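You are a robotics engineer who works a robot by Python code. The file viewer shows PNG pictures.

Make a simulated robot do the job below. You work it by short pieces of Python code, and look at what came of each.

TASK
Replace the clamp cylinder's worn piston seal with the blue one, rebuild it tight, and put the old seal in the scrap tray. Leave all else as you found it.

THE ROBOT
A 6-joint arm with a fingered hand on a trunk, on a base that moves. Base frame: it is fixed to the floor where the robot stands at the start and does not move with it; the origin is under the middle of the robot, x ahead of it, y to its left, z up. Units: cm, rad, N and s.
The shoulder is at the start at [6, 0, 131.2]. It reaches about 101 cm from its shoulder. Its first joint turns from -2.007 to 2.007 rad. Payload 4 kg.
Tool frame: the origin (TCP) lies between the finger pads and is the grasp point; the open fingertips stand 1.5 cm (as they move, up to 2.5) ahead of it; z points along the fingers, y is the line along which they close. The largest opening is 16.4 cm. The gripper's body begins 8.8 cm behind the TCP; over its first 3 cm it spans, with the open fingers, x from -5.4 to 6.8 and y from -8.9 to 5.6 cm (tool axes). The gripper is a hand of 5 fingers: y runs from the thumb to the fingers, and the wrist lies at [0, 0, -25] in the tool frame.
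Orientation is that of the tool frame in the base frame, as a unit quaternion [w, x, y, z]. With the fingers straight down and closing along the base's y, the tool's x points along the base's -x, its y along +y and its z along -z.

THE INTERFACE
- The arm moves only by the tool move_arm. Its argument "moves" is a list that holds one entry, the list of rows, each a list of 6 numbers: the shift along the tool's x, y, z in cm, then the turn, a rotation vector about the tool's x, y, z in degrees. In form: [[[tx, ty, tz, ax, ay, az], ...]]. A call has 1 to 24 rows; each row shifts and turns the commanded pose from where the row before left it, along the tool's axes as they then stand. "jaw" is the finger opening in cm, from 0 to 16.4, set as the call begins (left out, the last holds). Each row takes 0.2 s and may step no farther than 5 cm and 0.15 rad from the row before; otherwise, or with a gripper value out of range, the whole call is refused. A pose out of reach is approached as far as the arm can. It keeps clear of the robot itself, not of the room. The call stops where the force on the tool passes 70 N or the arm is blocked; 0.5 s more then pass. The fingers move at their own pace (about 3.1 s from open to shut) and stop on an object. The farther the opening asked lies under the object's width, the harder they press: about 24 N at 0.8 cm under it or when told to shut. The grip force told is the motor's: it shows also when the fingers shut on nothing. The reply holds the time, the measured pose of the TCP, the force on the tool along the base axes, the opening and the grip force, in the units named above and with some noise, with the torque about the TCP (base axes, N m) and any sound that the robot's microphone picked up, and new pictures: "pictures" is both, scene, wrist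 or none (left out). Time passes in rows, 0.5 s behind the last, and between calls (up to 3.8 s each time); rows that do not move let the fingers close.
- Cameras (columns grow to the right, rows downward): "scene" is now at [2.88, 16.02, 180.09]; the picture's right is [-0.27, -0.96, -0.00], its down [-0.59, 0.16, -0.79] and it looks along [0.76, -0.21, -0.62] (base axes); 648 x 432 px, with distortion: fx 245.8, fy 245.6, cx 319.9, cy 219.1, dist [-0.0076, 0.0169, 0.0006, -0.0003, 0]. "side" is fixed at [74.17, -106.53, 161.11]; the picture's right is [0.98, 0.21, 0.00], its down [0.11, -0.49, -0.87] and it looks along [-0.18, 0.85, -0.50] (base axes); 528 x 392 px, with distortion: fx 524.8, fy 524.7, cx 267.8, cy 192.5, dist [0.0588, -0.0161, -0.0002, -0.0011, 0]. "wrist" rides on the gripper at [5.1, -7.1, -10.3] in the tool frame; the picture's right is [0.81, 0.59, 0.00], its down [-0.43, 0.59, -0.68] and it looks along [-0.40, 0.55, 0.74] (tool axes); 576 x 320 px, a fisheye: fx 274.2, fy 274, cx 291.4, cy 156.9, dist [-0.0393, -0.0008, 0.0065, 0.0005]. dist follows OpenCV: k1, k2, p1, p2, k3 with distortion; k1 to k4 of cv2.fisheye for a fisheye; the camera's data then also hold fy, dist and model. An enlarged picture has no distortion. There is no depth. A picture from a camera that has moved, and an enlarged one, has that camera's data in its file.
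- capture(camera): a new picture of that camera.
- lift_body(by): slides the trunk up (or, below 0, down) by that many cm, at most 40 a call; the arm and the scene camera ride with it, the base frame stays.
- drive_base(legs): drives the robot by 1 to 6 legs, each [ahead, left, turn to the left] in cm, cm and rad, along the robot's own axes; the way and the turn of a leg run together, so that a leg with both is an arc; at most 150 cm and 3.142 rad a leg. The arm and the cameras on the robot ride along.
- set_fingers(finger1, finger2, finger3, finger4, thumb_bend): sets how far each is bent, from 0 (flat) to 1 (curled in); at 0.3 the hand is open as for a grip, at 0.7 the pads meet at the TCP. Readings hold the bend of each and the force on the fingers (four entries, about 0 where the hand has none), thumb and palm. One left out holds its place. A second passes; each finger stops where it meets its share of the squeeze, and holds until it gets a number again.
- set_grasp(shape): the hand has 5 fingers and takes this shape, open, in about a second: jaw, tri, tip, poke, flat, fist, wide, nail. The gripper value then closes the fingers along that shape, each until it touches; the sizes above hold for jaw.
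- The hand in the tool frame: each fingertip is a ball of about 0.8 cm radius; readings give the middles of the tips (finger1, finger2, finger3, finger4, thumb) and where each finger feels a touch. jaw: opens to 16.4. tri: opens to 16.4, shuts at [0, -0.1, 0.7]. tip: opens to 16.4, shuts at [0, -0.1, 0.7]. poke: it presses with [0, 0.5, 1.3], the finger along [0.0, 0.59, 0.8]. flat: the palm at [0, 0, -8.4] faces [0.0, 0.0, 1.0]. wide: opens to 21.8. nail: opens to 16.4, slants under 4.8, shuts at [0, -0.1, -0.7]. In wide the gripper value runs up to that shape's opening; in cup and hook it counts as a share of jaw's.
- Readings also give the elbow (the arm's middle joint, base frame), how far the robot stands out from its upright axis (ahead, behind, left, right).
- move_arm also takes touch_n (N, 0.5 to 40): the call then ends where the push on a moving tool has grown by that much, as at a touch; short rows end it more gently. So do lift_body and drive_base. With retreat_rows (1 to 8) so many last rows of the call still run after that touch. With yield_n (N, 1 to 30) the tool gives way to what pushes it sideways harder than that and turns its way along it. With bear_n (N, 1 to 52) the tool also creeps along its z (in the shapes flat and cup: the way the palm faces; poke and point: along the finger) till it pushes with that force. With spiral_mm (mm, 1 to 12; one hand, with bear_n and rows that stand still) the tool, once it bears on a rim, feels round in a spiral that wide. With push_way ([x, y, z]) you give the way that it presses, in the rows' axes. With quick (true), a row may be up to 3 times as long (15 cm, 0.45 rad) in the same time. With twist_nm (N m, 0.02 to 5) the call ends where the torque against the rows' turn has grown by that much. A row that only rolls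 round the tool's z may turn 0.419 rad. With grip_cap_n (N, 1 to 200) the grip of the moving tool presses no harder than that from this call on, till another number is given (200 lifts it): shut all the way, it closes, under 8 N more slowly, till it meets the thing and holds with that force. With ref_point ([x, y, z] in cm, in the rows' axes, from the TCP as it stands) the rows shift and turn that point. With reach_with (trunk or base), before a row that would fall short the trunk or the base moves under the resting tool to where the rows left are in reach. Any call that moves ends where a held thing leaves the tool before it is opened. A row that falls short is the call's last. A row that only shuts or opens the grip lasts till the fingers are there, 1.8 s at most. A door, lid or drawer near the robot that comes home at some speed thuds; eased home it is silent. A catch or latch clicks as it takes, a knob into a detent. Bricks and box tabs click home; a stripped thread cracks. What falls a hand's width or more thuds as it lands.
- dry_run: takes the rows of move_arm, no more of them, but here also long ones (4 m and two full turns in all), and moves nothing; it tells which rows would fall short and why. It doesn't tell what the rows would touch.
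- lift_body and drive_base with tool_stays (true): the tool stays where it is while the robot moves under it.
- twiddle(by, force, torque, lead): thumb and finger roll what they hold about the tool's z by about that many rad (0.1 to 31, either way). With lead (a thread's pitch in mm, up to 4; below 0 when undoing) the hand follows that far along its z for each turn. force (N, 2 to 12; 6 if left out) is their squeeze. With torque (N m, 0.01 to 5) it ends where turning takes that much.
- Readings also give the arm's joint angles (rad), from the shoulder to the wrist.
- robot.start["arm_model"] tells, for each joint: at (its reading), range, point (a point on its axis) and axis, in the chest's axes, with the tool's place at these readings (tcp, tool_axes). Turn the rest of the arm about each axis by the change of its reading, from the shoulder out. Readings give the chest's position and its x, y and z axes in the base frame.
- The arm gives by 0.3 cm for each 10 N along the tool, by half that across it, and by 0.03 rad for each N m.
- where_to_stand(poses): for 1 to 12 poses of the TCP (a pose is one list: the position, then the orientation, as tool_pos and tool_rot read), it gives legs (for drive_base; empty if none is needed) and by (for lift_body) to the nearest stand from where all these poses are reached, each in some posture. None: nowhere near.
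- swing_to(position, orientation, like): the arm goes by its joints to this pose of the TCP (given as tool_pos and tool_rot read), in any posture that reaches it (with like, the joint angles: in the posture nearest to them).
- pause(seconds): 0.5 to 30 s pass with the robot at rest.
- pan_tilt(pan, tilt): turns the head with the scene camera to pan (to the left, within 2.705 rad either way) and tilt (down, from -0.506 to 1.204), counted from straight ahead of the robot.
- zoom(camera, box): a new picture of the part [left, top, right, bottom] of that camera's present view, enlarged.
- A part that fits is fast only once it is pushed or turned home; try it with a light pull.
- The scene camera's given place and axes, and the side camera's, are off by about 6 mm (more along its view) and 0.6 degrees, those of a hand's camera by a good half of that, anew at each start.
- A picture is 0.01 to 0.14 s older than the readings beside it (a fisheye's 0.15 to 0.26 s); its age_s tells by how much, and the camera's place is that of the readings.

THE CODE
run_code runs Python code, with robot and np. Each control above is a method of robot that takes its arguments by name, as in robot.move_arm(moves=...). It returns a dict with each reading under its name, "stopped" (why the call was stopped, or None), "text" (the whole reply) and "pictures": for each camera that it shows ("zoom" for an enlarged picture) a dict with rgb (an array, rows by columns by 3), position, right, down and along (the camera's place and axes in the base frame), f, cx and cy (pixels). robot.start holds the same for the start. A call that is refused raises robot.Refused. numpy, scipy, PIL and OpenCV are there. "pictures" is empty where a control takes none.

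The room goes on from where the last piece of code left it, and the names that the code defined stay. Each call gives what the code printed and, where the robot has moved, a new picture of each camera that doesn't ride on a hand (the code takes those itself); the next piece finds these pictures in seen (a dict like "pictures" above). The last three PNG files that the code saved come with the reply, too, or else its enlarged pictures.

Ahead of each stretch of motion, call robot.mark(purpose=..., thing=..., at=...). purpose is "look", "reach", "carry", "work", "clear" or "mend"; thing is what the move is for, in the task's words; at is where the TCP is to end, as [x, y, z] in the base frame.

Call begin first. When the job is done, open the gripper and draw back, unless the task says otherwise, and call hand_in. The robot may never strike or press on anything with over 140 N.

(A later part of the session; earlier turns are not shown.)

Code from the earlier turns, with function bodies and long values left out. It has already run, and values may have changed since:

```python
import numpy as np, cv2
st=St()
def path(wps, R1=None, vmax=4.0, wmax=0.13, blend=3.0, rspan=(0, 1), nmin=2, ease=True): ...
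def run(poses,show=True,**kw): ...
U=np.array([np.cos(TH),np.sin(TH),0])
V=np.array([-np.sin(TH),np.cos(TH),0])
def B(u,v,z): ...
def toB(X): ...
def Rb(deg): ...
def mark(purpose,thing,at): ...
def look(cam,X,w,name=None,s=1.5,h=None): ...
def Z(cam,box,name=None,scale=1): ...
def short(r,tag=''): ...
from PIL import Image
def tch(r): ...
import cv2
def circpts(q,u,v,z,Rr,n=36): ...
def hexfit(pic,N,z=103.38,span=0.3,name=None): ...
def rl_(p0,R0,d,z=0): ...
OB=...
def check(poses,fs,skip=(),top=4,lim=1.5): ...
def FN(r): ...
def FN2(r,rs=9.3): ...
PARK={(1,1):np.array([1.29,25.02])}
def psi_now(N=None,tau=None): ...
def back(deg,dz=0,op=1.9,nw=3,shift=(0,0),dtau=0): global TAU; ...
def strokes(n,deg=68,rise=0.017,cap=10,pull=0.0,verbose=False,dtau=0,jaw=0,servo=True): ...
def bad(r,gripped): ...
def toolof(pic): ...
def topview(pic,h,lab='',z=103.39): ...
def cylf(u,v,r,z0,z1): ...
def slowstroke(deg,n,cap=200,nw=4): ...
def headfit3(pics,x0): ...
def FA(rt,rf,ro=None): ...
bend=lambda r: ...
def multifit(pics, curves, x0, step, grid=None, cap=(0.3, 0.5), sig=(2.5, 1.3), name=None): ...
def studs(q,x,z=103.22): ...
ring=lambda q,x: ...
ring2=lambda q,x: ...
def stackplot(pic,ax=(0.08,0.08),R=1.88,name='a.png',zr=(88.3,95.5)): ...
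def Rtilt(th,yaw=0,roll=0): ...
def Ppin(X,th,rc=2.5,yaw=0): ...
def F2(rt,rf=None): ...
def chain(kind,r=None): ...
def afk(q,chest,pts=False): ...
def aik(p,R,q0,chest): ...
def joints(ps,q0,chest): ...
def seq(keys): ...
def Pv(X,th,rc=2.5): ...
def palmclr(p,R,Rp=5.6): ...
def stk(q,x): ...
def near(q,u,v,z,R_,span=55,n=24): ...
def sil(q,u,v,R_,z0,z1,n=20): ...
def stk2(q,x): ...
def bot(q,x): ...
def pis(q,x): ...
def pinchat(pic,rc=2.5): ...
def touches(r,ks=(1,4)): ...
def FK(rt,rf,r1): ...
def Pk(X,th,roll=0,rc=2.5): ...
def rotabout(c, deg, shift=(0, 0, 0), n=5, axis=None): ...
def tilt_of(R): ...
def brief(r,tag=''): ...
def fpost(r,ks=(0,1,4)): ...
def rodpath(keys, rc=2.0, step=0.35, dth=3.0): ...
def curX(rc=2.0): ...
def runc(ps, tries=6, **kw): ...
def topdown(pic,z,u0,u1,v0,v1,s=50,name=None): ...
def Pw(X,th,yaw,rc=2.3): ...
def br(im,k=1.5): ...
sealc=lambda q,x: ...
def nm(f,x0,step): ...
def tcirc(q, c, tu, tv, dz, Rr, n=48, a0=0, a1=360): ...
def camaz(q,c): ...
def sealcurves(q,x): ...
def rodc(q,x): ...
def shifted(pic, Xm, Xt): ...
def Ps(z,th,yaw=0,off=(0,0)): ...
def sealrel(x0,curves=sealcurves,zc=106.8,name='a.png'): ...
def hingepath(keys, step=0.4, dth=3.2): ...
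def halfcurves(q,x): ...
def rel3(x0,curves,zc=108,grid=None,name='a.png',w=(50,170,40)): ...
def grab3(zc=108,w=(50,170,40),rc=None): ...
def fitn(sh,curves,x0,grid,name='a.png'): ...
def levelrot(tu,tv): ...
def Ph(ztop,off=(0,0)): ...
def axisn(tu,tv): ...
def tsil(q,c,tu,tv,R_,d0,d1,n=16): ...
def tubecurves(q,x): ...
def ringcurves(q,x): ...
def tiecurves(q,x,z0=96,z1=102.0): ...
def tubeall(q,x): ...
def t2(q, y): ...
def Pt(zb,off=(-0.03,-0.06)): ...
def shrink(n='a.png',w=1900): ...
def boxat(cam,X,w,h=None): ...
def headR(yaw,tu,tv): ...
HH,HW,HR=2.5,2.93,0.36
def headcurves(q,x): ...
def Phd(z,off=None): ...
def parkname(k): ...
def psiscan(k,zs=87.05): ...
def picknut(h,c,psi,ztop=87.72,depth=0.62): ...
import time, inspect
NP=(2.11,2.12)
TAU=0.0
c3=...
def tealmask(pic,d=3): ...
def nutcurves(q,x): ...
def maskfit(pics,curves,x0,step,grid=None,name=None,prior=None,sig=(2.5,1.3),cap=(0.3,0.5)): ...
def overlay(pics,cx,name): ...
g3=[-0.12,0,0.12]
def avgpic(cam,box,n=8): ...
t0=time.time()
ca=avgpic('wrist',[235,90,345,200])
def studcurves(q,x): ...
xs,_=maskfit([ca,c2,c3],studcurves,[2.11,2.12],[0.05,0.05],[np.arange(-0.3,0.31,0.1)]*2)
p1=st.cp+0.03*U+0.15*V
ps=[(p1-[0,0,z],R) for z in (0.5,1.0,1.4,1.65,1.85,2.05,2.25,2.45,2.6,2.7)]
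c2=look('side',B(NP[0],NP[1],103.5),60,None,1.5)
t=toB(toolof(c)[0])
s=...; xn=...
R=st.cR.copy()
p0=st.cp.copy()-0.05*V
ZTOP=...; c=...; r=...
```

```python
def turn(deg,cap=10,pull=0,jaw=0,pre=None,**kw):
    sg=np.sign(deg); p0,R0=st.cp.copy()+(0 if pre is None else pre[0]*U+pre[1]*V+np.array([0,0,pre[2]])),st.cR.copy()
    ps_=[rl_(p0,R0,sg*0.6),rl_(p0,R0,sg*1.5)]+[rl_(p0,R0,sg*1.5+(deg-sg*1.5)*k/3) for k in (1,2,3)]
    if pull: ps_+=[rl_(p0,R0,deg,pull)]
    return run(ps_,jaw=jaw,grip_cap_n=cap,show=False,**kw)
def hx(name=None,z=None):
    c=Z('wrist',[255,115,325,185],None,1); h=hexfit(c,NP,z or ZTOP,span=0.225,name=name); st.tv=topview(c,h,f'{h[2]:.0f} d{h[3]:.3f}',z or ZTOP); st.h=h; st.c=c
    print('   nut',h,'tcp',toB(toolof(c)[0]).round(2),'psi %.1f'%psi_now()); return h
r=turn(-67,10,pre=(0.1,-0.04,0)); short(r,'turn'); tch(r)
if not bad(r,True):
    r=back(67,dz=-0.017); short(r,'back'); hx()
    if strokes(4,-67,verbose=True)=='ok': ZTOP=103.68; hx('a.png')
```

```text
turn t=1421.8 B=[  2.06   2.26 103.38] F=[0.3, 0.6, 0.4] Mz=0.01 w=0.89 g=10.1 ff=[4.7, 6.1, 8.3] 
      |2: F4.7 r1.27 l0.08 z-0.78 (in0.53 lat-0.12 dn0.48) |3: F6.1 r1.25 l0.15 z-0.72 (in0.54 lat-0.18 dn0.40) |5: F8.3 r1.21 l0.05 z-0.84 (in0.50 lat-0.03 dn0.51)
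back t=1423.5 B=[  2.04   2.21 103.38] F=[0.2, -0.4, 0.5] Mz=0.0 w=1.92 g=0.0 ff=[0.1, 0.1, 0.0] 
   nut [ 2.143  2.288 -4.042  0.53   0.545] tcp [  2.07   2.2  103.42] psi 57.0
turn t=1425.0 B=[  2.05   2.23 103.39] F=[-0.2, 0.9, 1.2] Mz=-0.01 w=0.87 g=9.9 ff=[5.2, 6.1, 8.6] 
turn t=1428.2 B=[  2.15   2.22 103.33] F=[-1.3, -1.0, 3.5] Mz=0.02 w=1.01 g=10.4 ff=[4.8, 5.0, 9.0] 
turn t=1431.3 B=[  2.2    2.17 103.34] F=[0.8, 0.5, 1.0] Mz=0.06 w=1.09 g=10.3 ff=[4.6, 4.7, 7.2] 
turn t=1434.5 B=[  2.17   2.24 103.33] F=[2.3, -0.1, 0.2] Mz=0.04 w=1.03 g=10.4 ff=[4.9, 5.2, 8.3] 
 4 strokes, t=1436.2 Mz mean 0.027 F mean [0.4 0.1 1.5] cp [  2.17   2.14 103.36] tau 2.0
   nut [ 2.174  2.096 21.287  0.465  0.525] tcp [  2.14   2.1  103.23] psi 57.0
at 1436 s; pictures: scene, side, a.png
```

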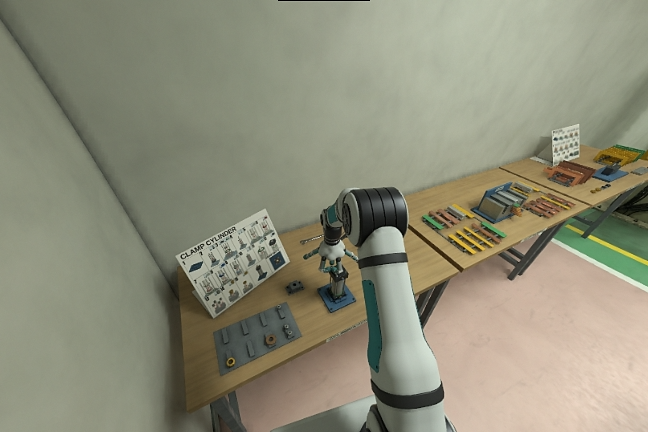

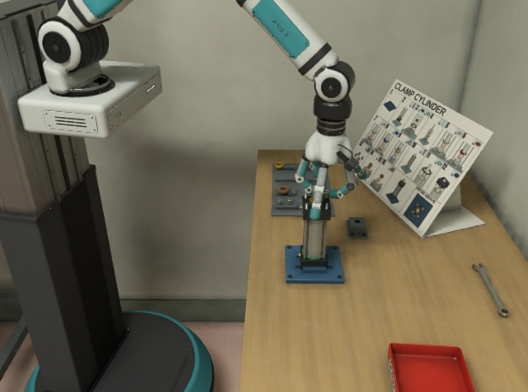

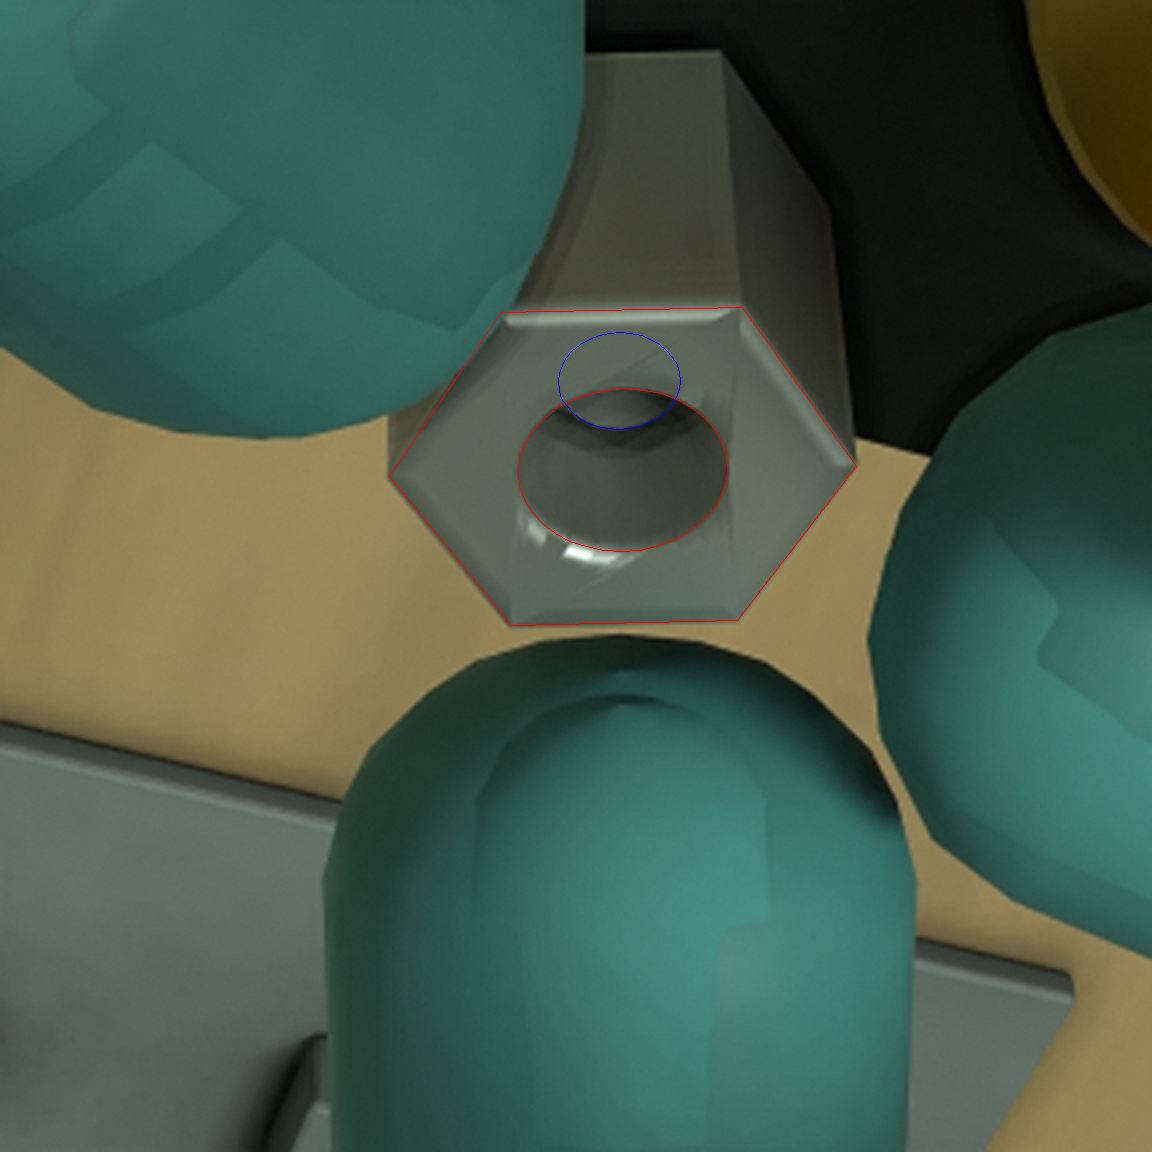

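```python
if strokes(7,-67,rise=0.02)=='ok':
    ZTOP=103.55; hx()
    if strokes(6,-67,rise=0.02)=='ok': ZTOP=103.45; hx('a.png')
```

```text
7 strokes, t=1458.6 Mz mean 0.000 F mean [-0.1 -0.3  0.2] cp [  2.16   2.12 103.22] tau 2.0
   nut [ 2.167  2.077 -9.819  0.36   0.538] tcp [  2.06   2.11 103.01] psi 57.0
 6 strokes, t=1477.9 Mz mean 0.017 F mean [0.6 0.3 0.5] cp [  2.2    2.13 103.1 ] tau 2.0
   nut [  2.261   2.321 -22.569   0.28    0.469] tcp [  2.17   2.24 102.98] psi 57.0
at 1478 s; pictures: scene, side, a.png
```

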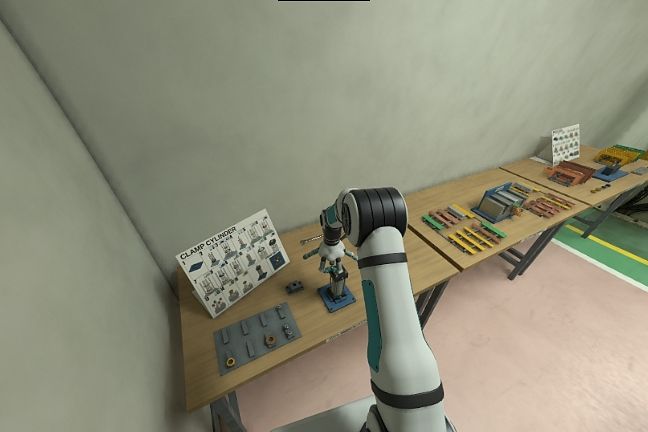

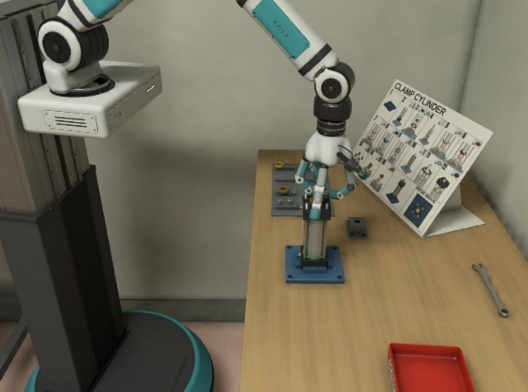

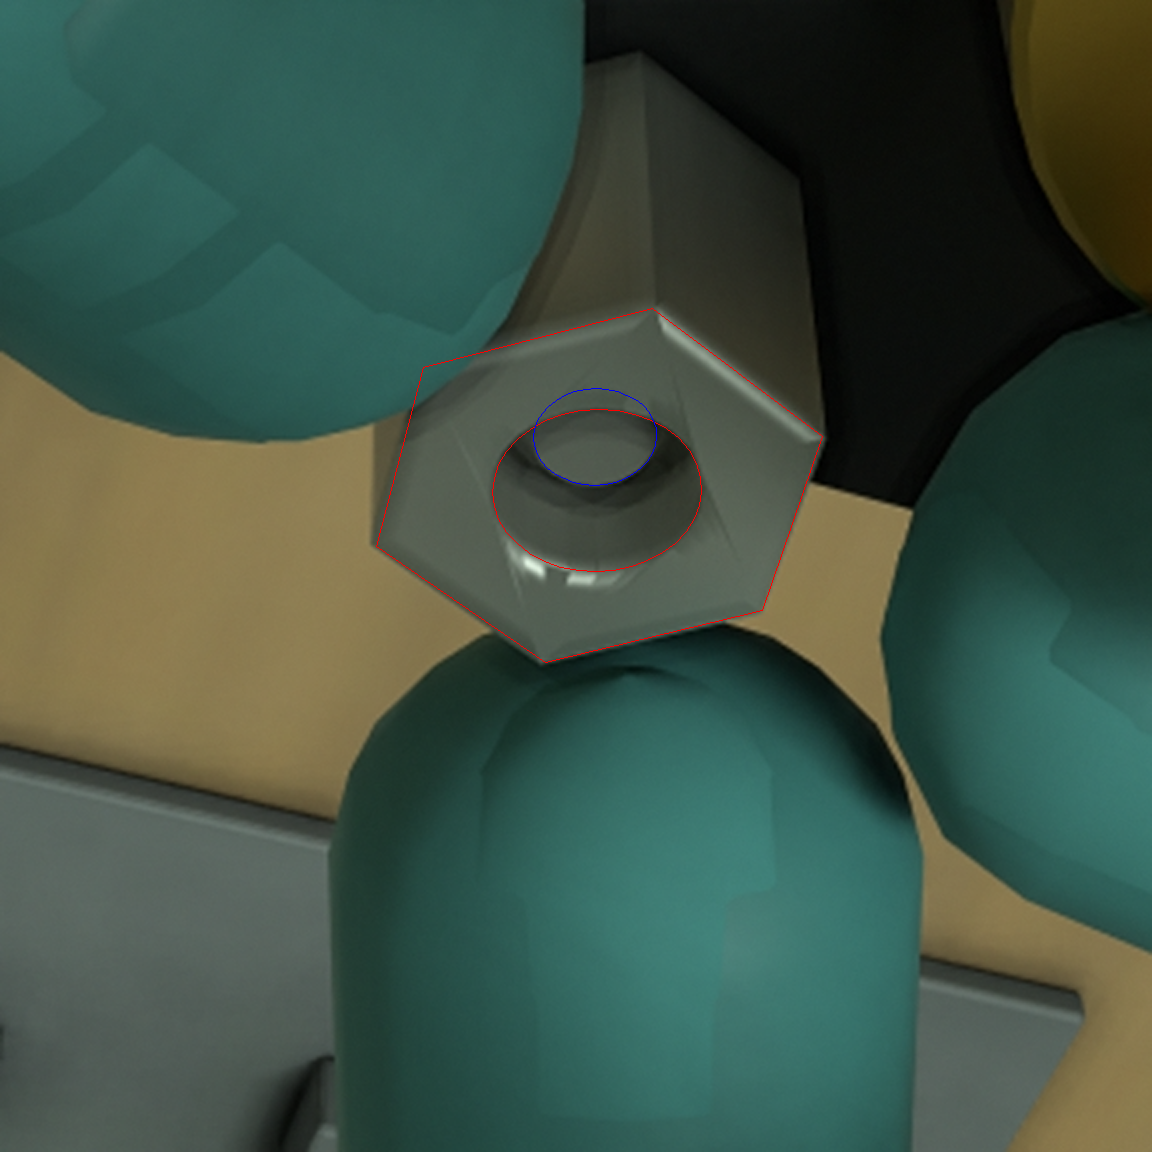

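```python
def rundown(target=0.195,nmax=9,deg=-67,cap=12,rise=0.012):
    global ZTOP
    TV=[]
    for i in range(nmax):
        if strokes(1,deg,rise=rise,cap=cap)!='ok': break
        ZTOP=103.22+st.h[3]-0.015; h=hx(); TV.append(st.tv)
        if h[3]<=target: break
    if TV: Image.fromarray(cv2.resize(np.hstack(TV),None,fx=0.45,fy=0.45,interpolation=cv2.INTER_AREA)).save('a.png')
rundown(0.2,7)
```

```text
1 strokes, t=1481.1 Mz mean 0.040 F mean [-0.5  0.2  0.9] cp [  2.2    2.14 103.08] tau 2.0
   nut [  2.33    2.118 -15.334   0.265   0.541] tcp [  2.25   2.19 102.86] psi 57.0
 1 strokes, t=1484.3 Mz mean 0.000 F mean [-0.3  0.8  0.1] cp [  2.19   2.15 103.07] tau 2.0
   nut [  2.208   2.018 -17.89    0.24    0.525] tcp [  2.15   2.09 102.85] psi 57.0
 1 strokes, t=1487.5 Mz mean 0.020 F mean [-1.6  0.8  0.3] cp [  2.18   2.16 103.06] tau 2.0
   nut [ 2.166  2.216 -2.484  0.23   0.532] tcp [  2.14   2.21 102.98] psi 57.0
 1 strokes, t=1490.9 Mz mean 0.070 F mean [ 1.7  0.  -0.2] cp [  2.2    2.15 103.05] tau 2.0
   nut [ 2.182  2.232 17.115  0.22   0.5  ] tcp [  2.16   2.2  102.94] psi 57.0
 1 strokes, t=1494.1 Mz mean 0.030 F mean [ 0.2 -0.9  1.8] cp [  2.2    2.14 103.04] tau 2.0
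   nut [  2.111   2.194 -22.849   0.21    0.495] tcp [  2.05   2.21 102.91] psi 57.0
 1 strokes, t=1497.4 Mz mean 0.070 F mean [ 0.2 -0.4  0.4] cp [  2.2    2.14 103.02] tau 2.0
   nut [2.264 2.027 2.326 0.19  0.573] tcp [  2.17   2.28 102.74] psi 57.0
at 1497 s; pictures: scene, side, a.png
```

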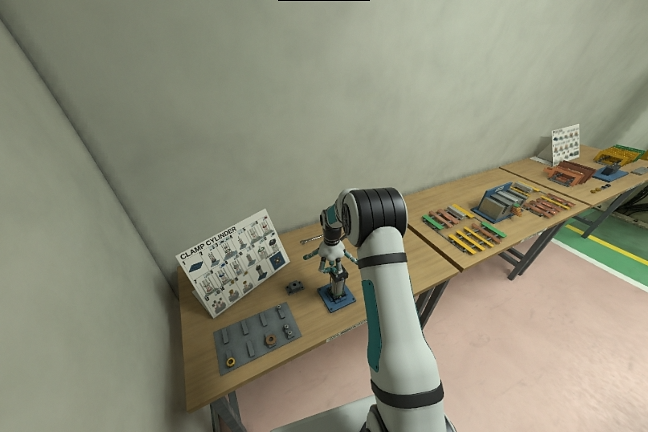

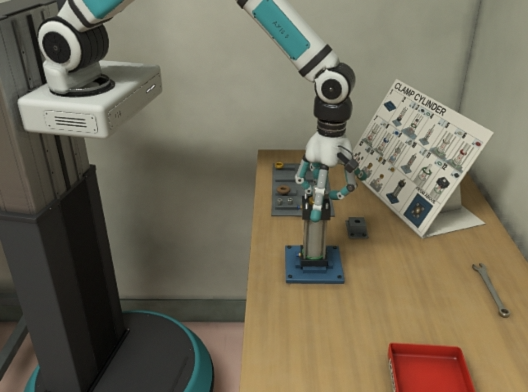

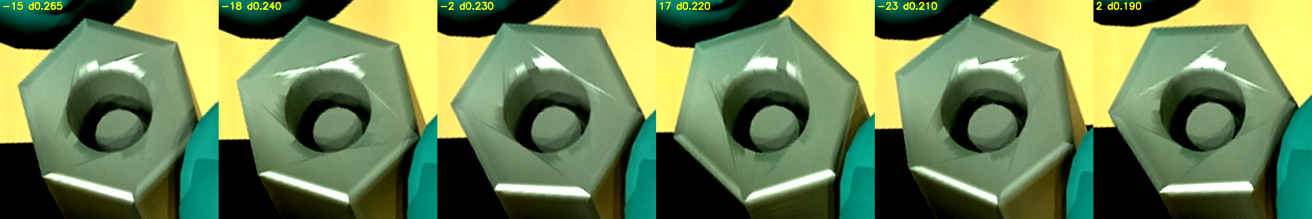

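```python
STUD={(1,1):(2.13,2.13),(-1,-1):(-2.21,-2.2),(1,-1):(2.11,-2.2),(-1,1):(-2.21,2.12)}
OB['nut+1+1']=cylf(2.13,2.13,0.75,102,103.42)
psiscan((-1,-1))
def tonut(key,psi,zh=89.6):
    N=PARK[key]; p0=st.cp.copy(); b0=toB(p0); R0=st.cR.copy()
    pre=[(p0+[0,0,z],R0) for z in (0.5,1.4)]; st.cp=pre[-1][0]
    ps=path([B(b0[0],b0[1],110),B(N[0],N[1]-8,107),B(N[0],N[1],zh+4),B(N[0],N[1],zh)],Rb(psi),vmax=3.8,blend=[2.5,5,3],rspan=(0.17,0.9),wmax=0.25); st.cp=p0
    return pre+ps
ps=tonut((-1,-1),-30); print(len(ps)); check(ps,FN(1.9),skip=('nut+1+1','tie+1+1'),top=6,lim=3)
```

```text
-200:-0.4 -190:0.3 -180:0.9 -170:-0.6 -160:-1.0 -150:-0.2 -140:1.3 -130:1.2 -120:0.2 -110:0.3 -100:0.3 -90:-0.1 -80:-0.7 -70:0.5 -60:-0.3 -50:0.3 -40:-0.3 -30:-0.3 -20:-1.5 -10:-0.7 0:0.7 10:2.2 20:2.6 30:2.5 40:2.5 50:2.6 60:2.8
15
  clear: [('rod', 0.34, 'f2', 0), ('tie-1+1', 0.56, 'f2', 0), ('bush', 0.7, 'f2', 0), ('head', 1.5, 'f2', 0), ('park2', 2.11, 'f3', 14), ('holder', 2.5, 'f4', 14)]
at 1497 s; pictures: none, as the robot has not moved
```

```python
def fetch(key,psi,label,skip=()):
    N=PARK[key]; ps=tonut(key,psi); d=check(ps[2:],FN(2.0),skip=skip,top=4,lim=3)
    if d<0.3: print('no'); return
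    mark('reach',label,B(N[0],N[1],87.1))
    r=run(ps,jaw=2.2,show=False); short(r,'hover')
    if r['stopped']: return
    c=look('wrist',B(N[0],N[1],87.5),60,None,1); h=hexfit(c,N,87.69,name='a.png'); print(h,toB(toolof(c)[0]),toB(st.cp)); return h,c
h,c=fetch((-1,-1),25,'nut 2 on the mat',skip=('nut+1+1','tie+1+1'))
```

```text
clear: [('rod', 0.35, 'f2', 0), ('park2', 2.15, 'f5', 12), ('tie-1+1', 2.16, 'f2', 0), ('bush', 2.28, 'f2', 0)]
hover t=1500.8 B=[ 4.4  25.25 89.59] F=[0.3, 1.0, -0.7] Mz=0.04 w=2.19 g=0.0 ff=[0.1, 0.1, 0.0] 
[  4.653  24.93  -28.645   0.82    0.212] [ 4.394 25.264 89.543] [ 4.46 25.11 89.6 ]
at 1501 s; pictures: scene, side, a.png
```

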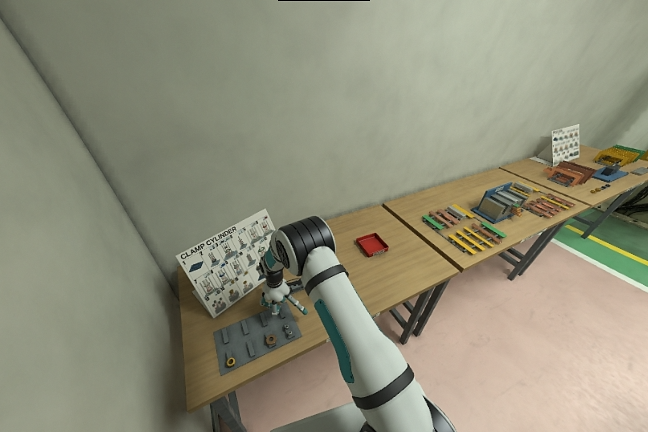

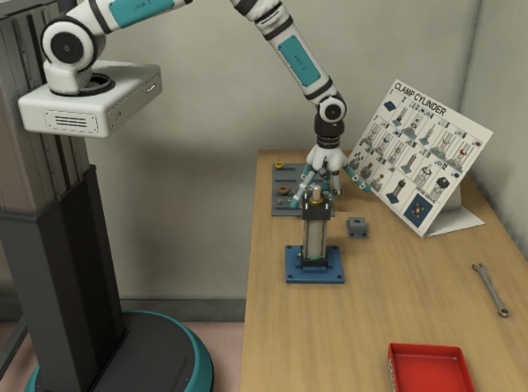

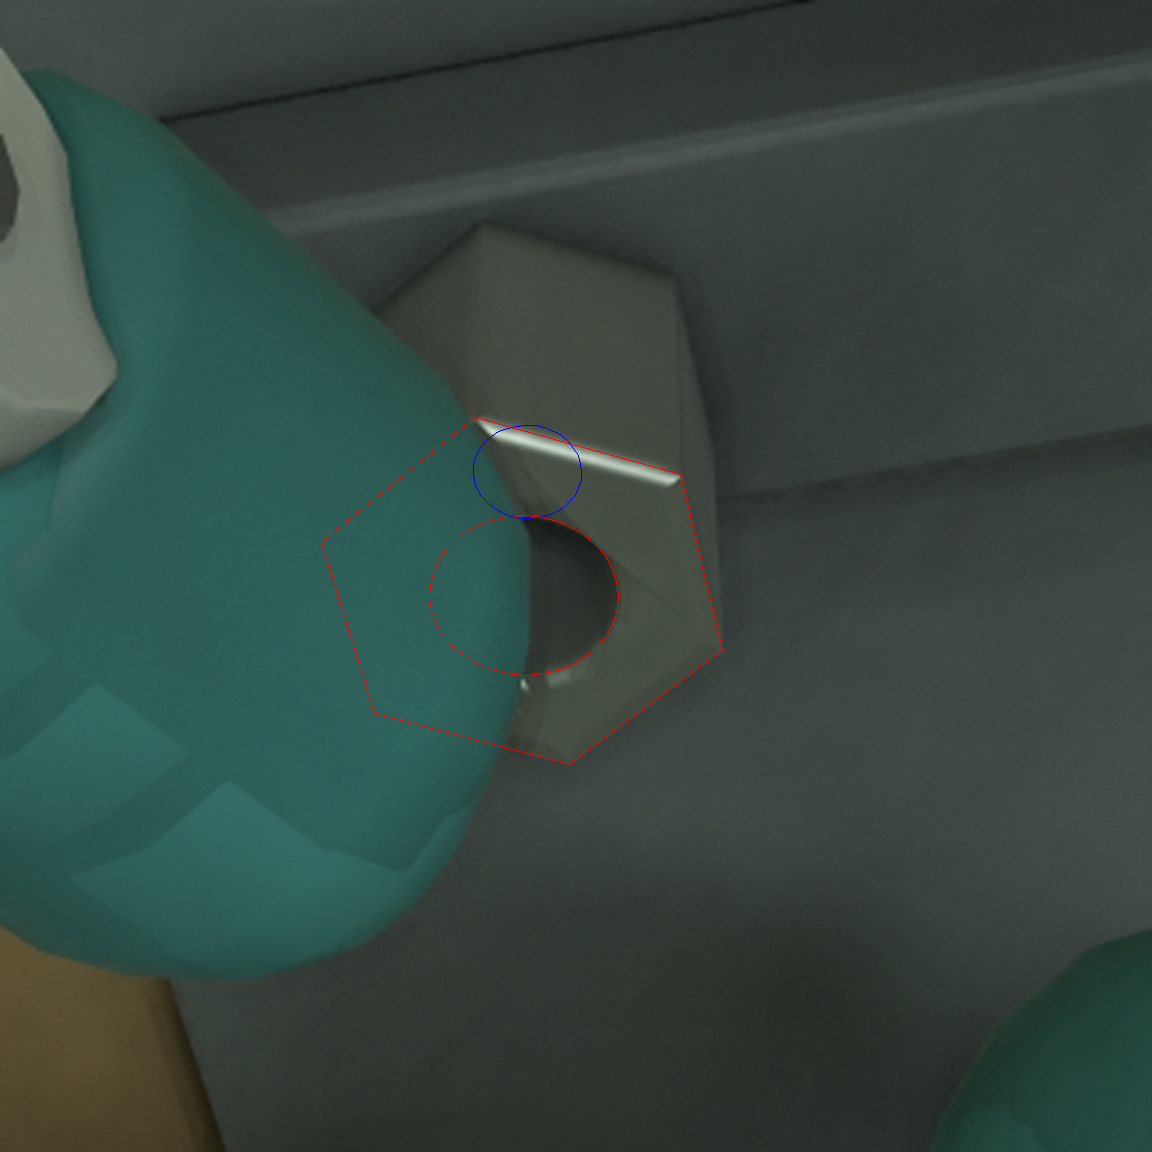

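```python
r=picknut(h,c,31.4,ztop=87.69,depth=0.6)
def carrynut(key,psi,label,parkkey):
    global NP,TAU,ZTOP
    OB.pop(parkname(parkkey),None); NP=STUD[key]; TAU=0.0; ZTOP=103.8
    p0=st.cp.copy(); b0=toB(p0); hov=B(NP[0],NP[1],105.8)
    ps=[(p0+[0,0,0.6],st.cR.copy())]; st.cp=ps[0][0]
    ps+=path([p0+[0,0,4],B(b0[0]*0.8+0.2*NP[0],20,103),B(NP[0],10,110.5),hov+[0,0,4],hov],Rb(psi),vmax=3.6,blend=[1.5,5,4,2],rspan=(0.1,0.85),wmax=0.25); st.cp=p0
    d=check(ps[1:],FN2(1.3),skip=('ribF0','ribN0','mat','bench'),top=6,lim=3); print(len(ps))
    if d<0.3: print('no'); return None
    mark('carry',label,B(NP[0],NP[1],103.4))
    r=runc(ps); short(r,'hover'); touches(r,(1,2,4)); return r
def measnut(th,name='a.png'):
    c=Z('wrist',[235,90,345,200],None,1); t=toB(toolof(c)[0]); c2=look('side',B(NP[0],NP[1],t[2]-1),60,None,1.5); c3=look('scene',B(NP[0],NP[1],t[2]-1),50,None,1.5)
    xn,s=maskfit([c,c2],nutcurves,[t[0],t[1],t[2]+0.45,th,0,0],[0.06,0.06,0.06,4,3,3],[g3,g3,[-0.1,0.1],[-6,0,6],[0],[0]]); print('tcp',t.round(2),'cmd',toB(st.cp).round(2),'nut',xn,s)
    S=[]
    for pic in (c,c2,c3):
        S.append(maskfit([pic],studcurves,NP,[0.05,0.05],[np.arange(-0.2,0.21,0.1)]*2)); print('stud',pic['cam'],S[-1])
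    overlay([c,c2],[(studcurves,S[0][0]),(nutcurves,xn)],name); overlay([c3],[(studcurves,S[2][0]),(nutcurves,xn)],'b.png'); return xn,S
if 0.9<r['grip_width']<1.25 and min(r['finger forces'][i] for i in (1,2,4))>3:
    r=carrynut((-1,-1),-128,'nut 2 to its tie rod',(-1,-1))
    if r: xn,S=measnut(-128)
```

```text
down t=1502.3 B=[ 4.89 24.89 87.12] F=[0.3, -0.8, -0.4] Mz=0.02 w=2.19 g=0.0 ff=[0.1, 0.0, 0.0] 
grip t=1504.0 B=[ 4.9  24.89 87.13] F=[-0.5, -1.1, 1.5] Mz=0.04 w=1.06 g=9.9 ff=[5.0, 5.1, 7.8] 
     |2: F5.0 tip[ 3.82 25.37 87.88] c[ 4.29 25.27 87.87] |3: F5.1 tip[ 4.97 26.26 87.89] c[ 4.83 25.71 87.88] |5: F7.8 tip[ 5.52 23.86 87.94] c[ 5.28 24.32 87.85]
  clear: [('rod', 0.84, 'f2', 17), ('tie-1-1', 2.62, 'f2', 17), ('tie+1-1', 2.83, 'f2', 17), ('bush', 2.93, 'f2', 17)]
19
Traceback (most recent call last):
  File "code428", line 20, in <module>
    r=carrynut((-1,-1),-128,'nut 2 to its tie rod',(-1,-1))
  File "code428", line 11, in carrynut
    r=runc(ps); short(r,'hover'); touches(r,(1,2,4)); return r
  File "code339", line 6, in runc
    r=run(ps[i0:],show=False,**kw)
  File "code9", line 61, in run
    r=robot.move_arm(moves=[rows_from(ch)],**k)
Refused: row 5 steps farther than a row can; nothing moved
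at 1504 s; pictures: scene, side
```

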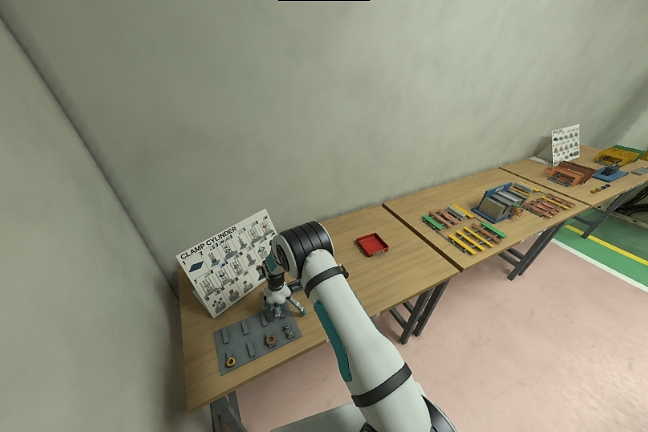

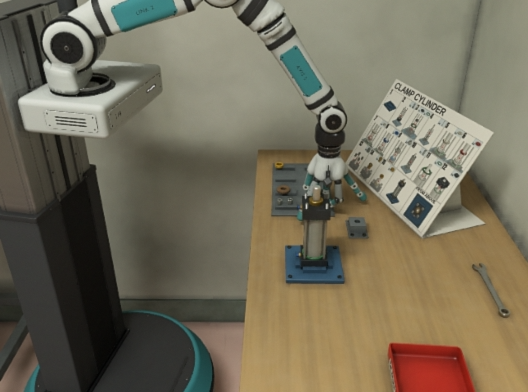

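```python
def carrynut(key,psi,label,parkkey,rspan=(0.02,0.96)):
    global NP,TAU,ZTOP
    OB.pop(parkname(parkkey),None); NP=STUD[key]; TAU=0.0; ZTOP=103.8
    p0=st.cp.copy(); b0=toB(p0); hov=B(NP[0],NP[1],105.8)
    ps=[(p0+[0,0,0.7],st.cR.copy())]; st.cp=ps[0][0]
    ps+=path([p0+[0,0,4],B(b0[0]*0.8+0.2*NP[0],20,103),B(NP[0],10,110.5),hov+[0,0,4.2],hov],Rb(psi),vmax=3.6,blend=[1.5,5,4,2],rspan=rspan,wmax=0.147); st.cp=p0
    d=check(ps[1:],FN2(1.3),skip=('ribF0','ribN0','mat','bench'),top=6,lim=3); print(len(ps))
    if d<0.3 or len(ps)>24: print('no'); return None
    mark('carry',label,B(NP[0],NP[1],103.4))
    r=runc(ps); short(r,'hover'); touches(r,(1,2,4)); return r
r=carrynut((-1,-1),-124,'nut 2 to its tie rod',(-1,-1))
if r: xn,S=measnut(-124)
```

```text
clear: [('rod', 0.7, 'f2', 22), ('tie-1-1', 2.62, 'f2', 22), ('tie+1-1', 2.83, 'f2', 22), ('bush', 2.91, 'f2', 22)]
24
hover t=1509.2 B=[ -2.25  -2.16 105.73] F=[0.0, -0.2, -0.1] Mz=0.02 w=0.98 g=10.1 ff=[4.8, 5.1, 6.9] 
     |2: F4.8 tip[ -1.02  -2.21 106.57] c[ -1.45  -2.32 106.38] |3: F5.1 tip[ -1.73  -3.43 106.49] c[ -2.05  -2.87 106.27] |5: F6.9 tip[ -3.23  -1.48 106.54] c[ -2.85  -1.75 106.47]
tcp [ -2.25  -2.17 105.82] cmd [ -2.21  -2.2  105.8 ] nut [  -2.237   -2.354  106.342 -122.229    3.498   -3.534] 0.235
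stud wrist (array([-2.146, -2.124]), np.float64(0.42))
stud side (array([-2.216, -2.273]), np.float64(0.379))
stud scene (array([-1.953, -1.987]), np.float64(0.271))
at 1509 s; pictures: scene, side, a.png, b.png
```

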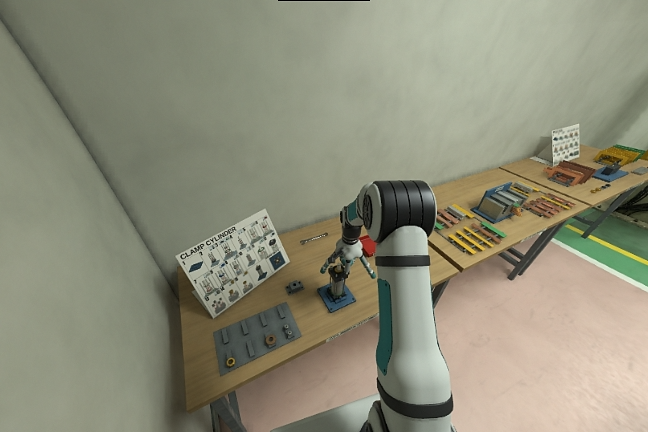

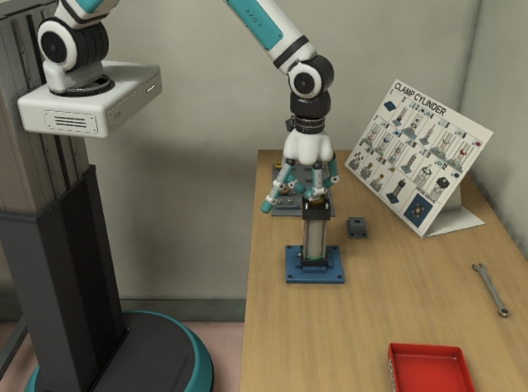

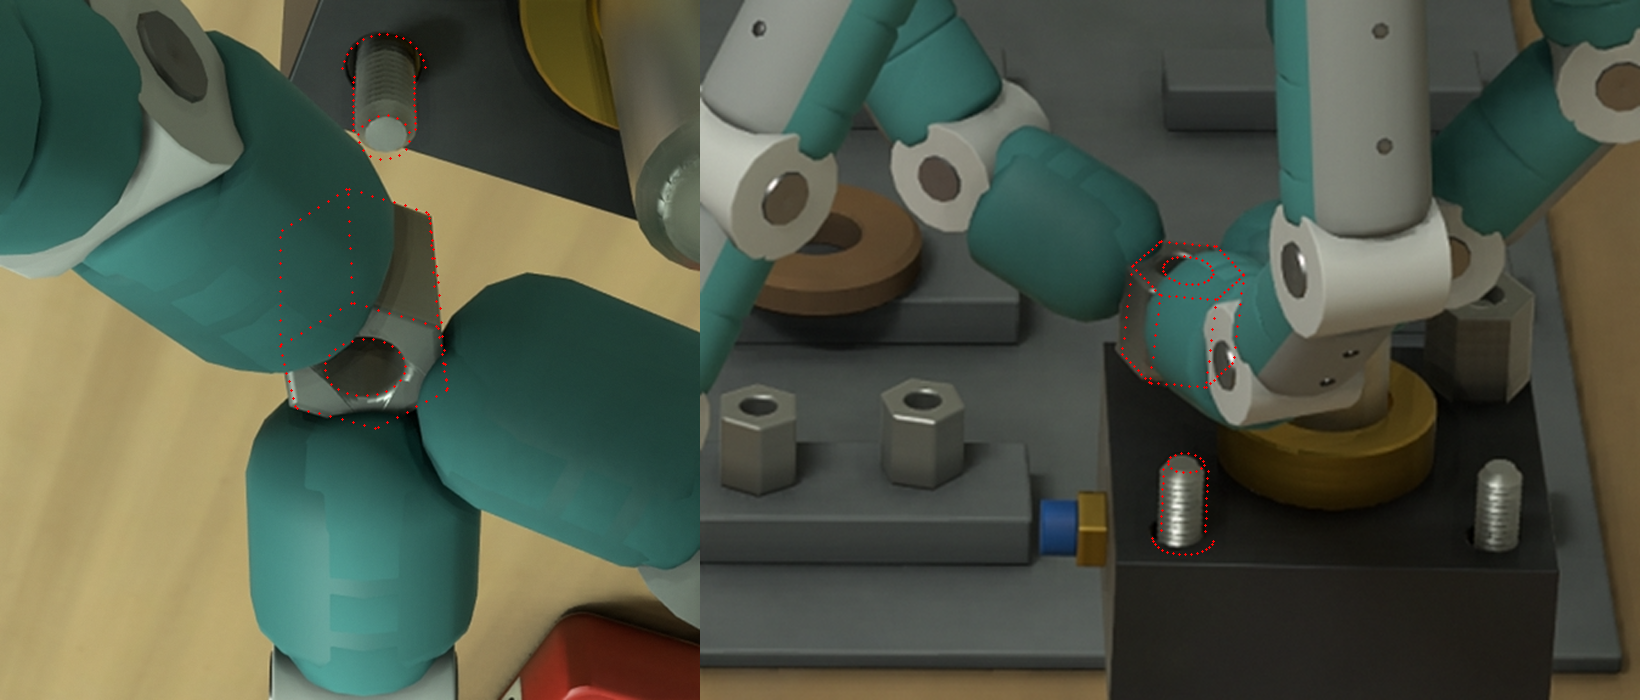

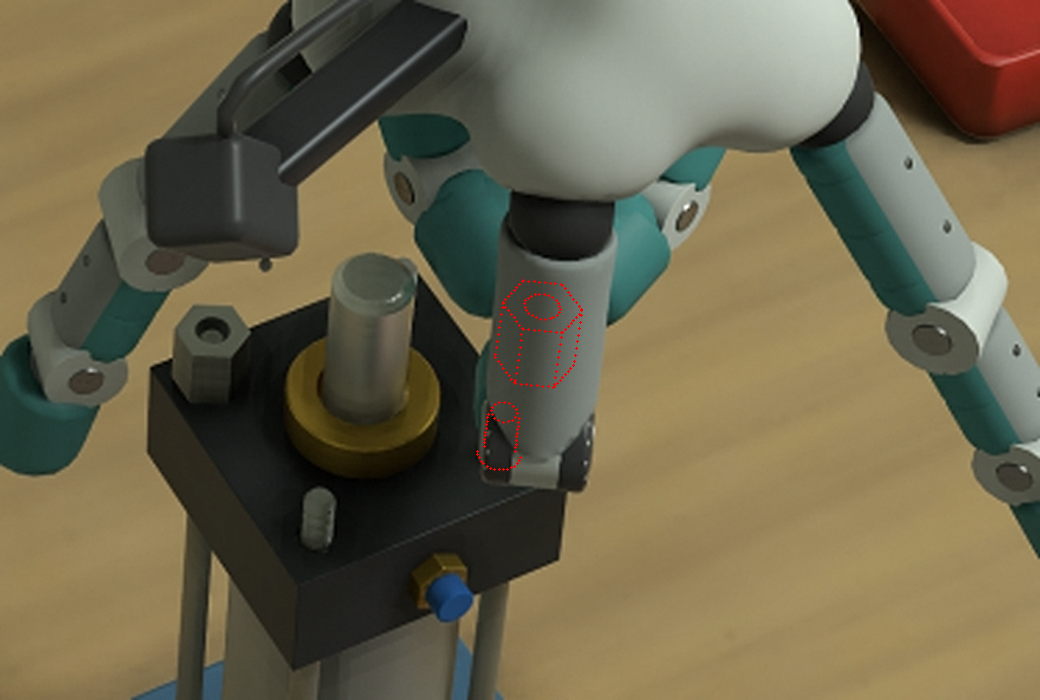

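```python
def lowernut(du,dv,label,ztop,th):
    p1=st.cp+du*U+dv*V; R=st.cR.copy(); e=ztop-106.33
    ps=[(p1-[0,0,z+e],R) for z in (0.5,1.0,1.4,1.65,1.85,2.05,2.25,2.45,2.6,2.7)]
    mark('carry',label,ps[-1][0])
    r=run(ps,touch_n=3,show=False); short(r,'down'); touches(r,(1,2,4))
    c=Z('wrist',[235,90,345,200],None,1); c2=look('side',B(NP[0],NP[1],103.5),60,None,1.5); t=toB(toolof(c)[0])
    xn,s=maskfit([c,c2],nutcurves,[t[0],t[1],t[2]+0.42,th,0,0],[0.06,0.06,0.06,4,3,3],[g3,g3,[-0.1,0.1],[0],[0],[0]],name='a.png'); print('tcp',t,'nut',xn,s); return r
r=lowernut(0.14,0.11,'nut 2 onto its tie rod',106.34,-123)
```

```text
down t=1511.9 B=[ -2.1   -2.   103.21] F=[1.7, -0.7, 0.4] Mz=0.0 w=0.98 g=10.0 ff=[6.2, 6.9, 7.7] stopped in row 10: the force on the tool changed by as much as was asked; the commanded pose now lies on the row's line, as far along as the tool got
     |2: F6.2 tip[ -0.83  -1.91 104.  ] c[ -1.32  -2.19 103.83] |3: F6.9 tip[ -1.58  -3.27 103.97] c[ -1.84  -2.69 103.81] |5: F7.7 tip[ -3.07  -1.25 103.86] c[ -2.63  -1.66 103.86]
tcp [ -2.204  -2.059 103.091] nut [  -2.241   -2.14   103.755 -125.013   -0.977   -0.907] 0.253
at 1512 s; pictures: scene, side, a.png
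```

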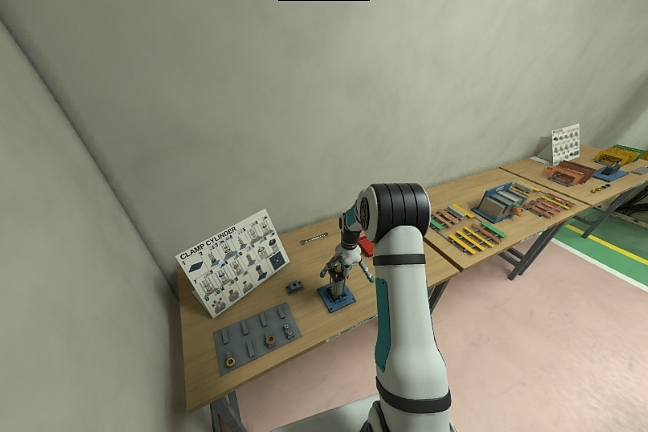

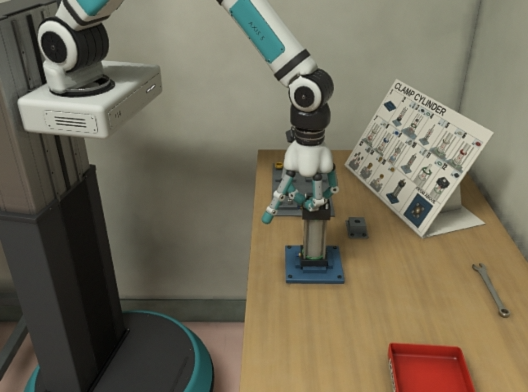

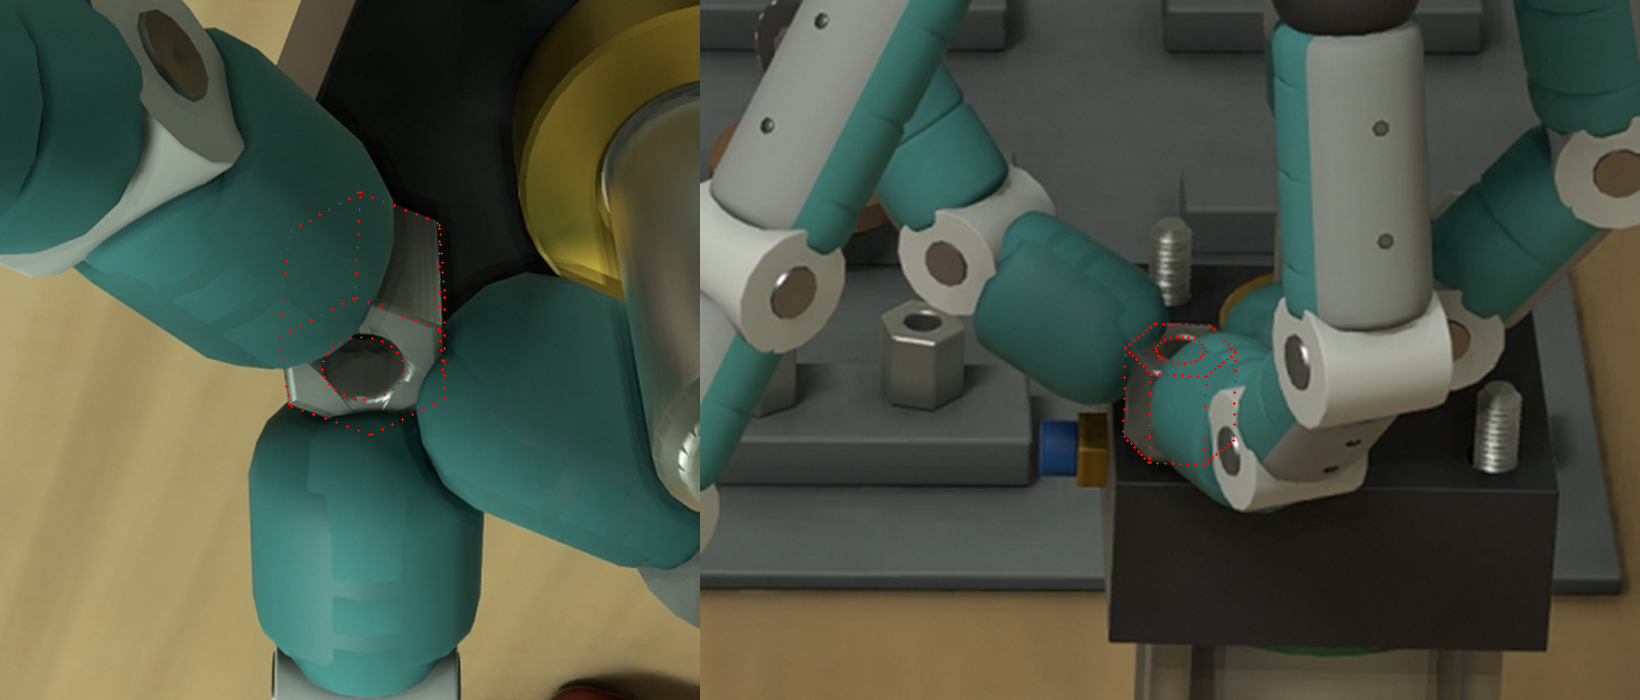

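```python
def startnut(label,deg1,psi0,dz=0.1,sh=(0,0),n=4,deg=-67):
    global ZTOP
    R=st.cR.copy(); mark('work',label,st.cp); p0=st.cp.copy()+sh[0]*U+sh[1]*V
    r=run([rl_(p0,R,deg1*k/4,-0.04*min(1,k/2)) for k in (1,2,3,4)],show=False); short(r,'turn'); tch(r)
    if bad(r,True): print('!!'); return False
    f=np.array(r['force']); r=back(psi0-psi_now(),dz=dz,dtau=2.0,shift=0.012*np.array([f@U,f@V])); short(r,'back')
    if bad(r,False): tch(r); print('!!'); return False
    ZTOP=103.77; hx()
    if strokes(n,deg,rise=0.016,cap=11,verbose=True)!='ok': return False
    ZTOP=103.7; hx('a.png'); return True
ok=startnut('nut 2: screw on',-62,-121,dz=0.15,sh=(-0.03,-0.08))
```

```text
turn t=1513.2 B=[ -2.12  -2.03 103.22] F=[1.7, -0.8, 1.1] Mz=0.01 w=0.95 g=9.8 ff=[6.4, 5.6, 7.9] 
      |2: F6.4 r1.27 l-0.05 z-0.79 (in0.49 lat0.13 dn0.08) |3: F5.6 r1.32 l-0.07 z-0.86 (in0.57 lat-0.09 dn0.27) |5: F7.9 r1.23 l0.08 z-0.65 (in0.56 lat-0.08 dn-0.02)
back t=1514.8 B=[ -2.17  -2.01 103.28] F=[-0.9, -0.5, 0.6] Mz=0.03 w=1.92 g=0.2 ff=[0.0, 0.0, 0.0] 
   nut [-2.302 -2.108 -2.556  0.815  0.246] tcp [ -2.14  -1.82 103.17] psi -121.0
turn t=1516.5 B=[ -2.14  -2.04 103.27] F=[-0.8, -0.9, 0.6] Mz=0.04 w=1.05 g=11.0 ff=[5.5, 5.3, 7.2] 
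turn t=1519.7 B=[ -2.17  -2.01 103.25] F=[-0.7, 2.1, 0.0] Mz=0.02 w=1.01 g=11.3 ff=[5.7, 4.5, 8.6] 
turn t=1523.1 B=[ -2.18  -1.91 103.2 ] F=[-0.2, 0.6, 0.5] Mz=-0.01 w=1.06 g=11.1 ff=[5.7, 4.5, 8.4] 
turn t=1526.3 B=[ -2.15  -1.88 103.18] F=[0.3, 0.1, 0.4] Mz=0.04 w=1.11 g=8.1 ff=[5.3, 3.5, 7.9] 
 4 strokes, t=1528.0 Mz mean 0.022 F mean [-0.4  0.5  0.4] cp [ -2.13  -2.07 103.26] tau 2.0
   nut [-2.175 -2.233 12.88   0.5    0.481] tcp [ -2.23  -2.14 103.23] psi -121.0
at 1528 s; pictures: scene, side, a.png
```

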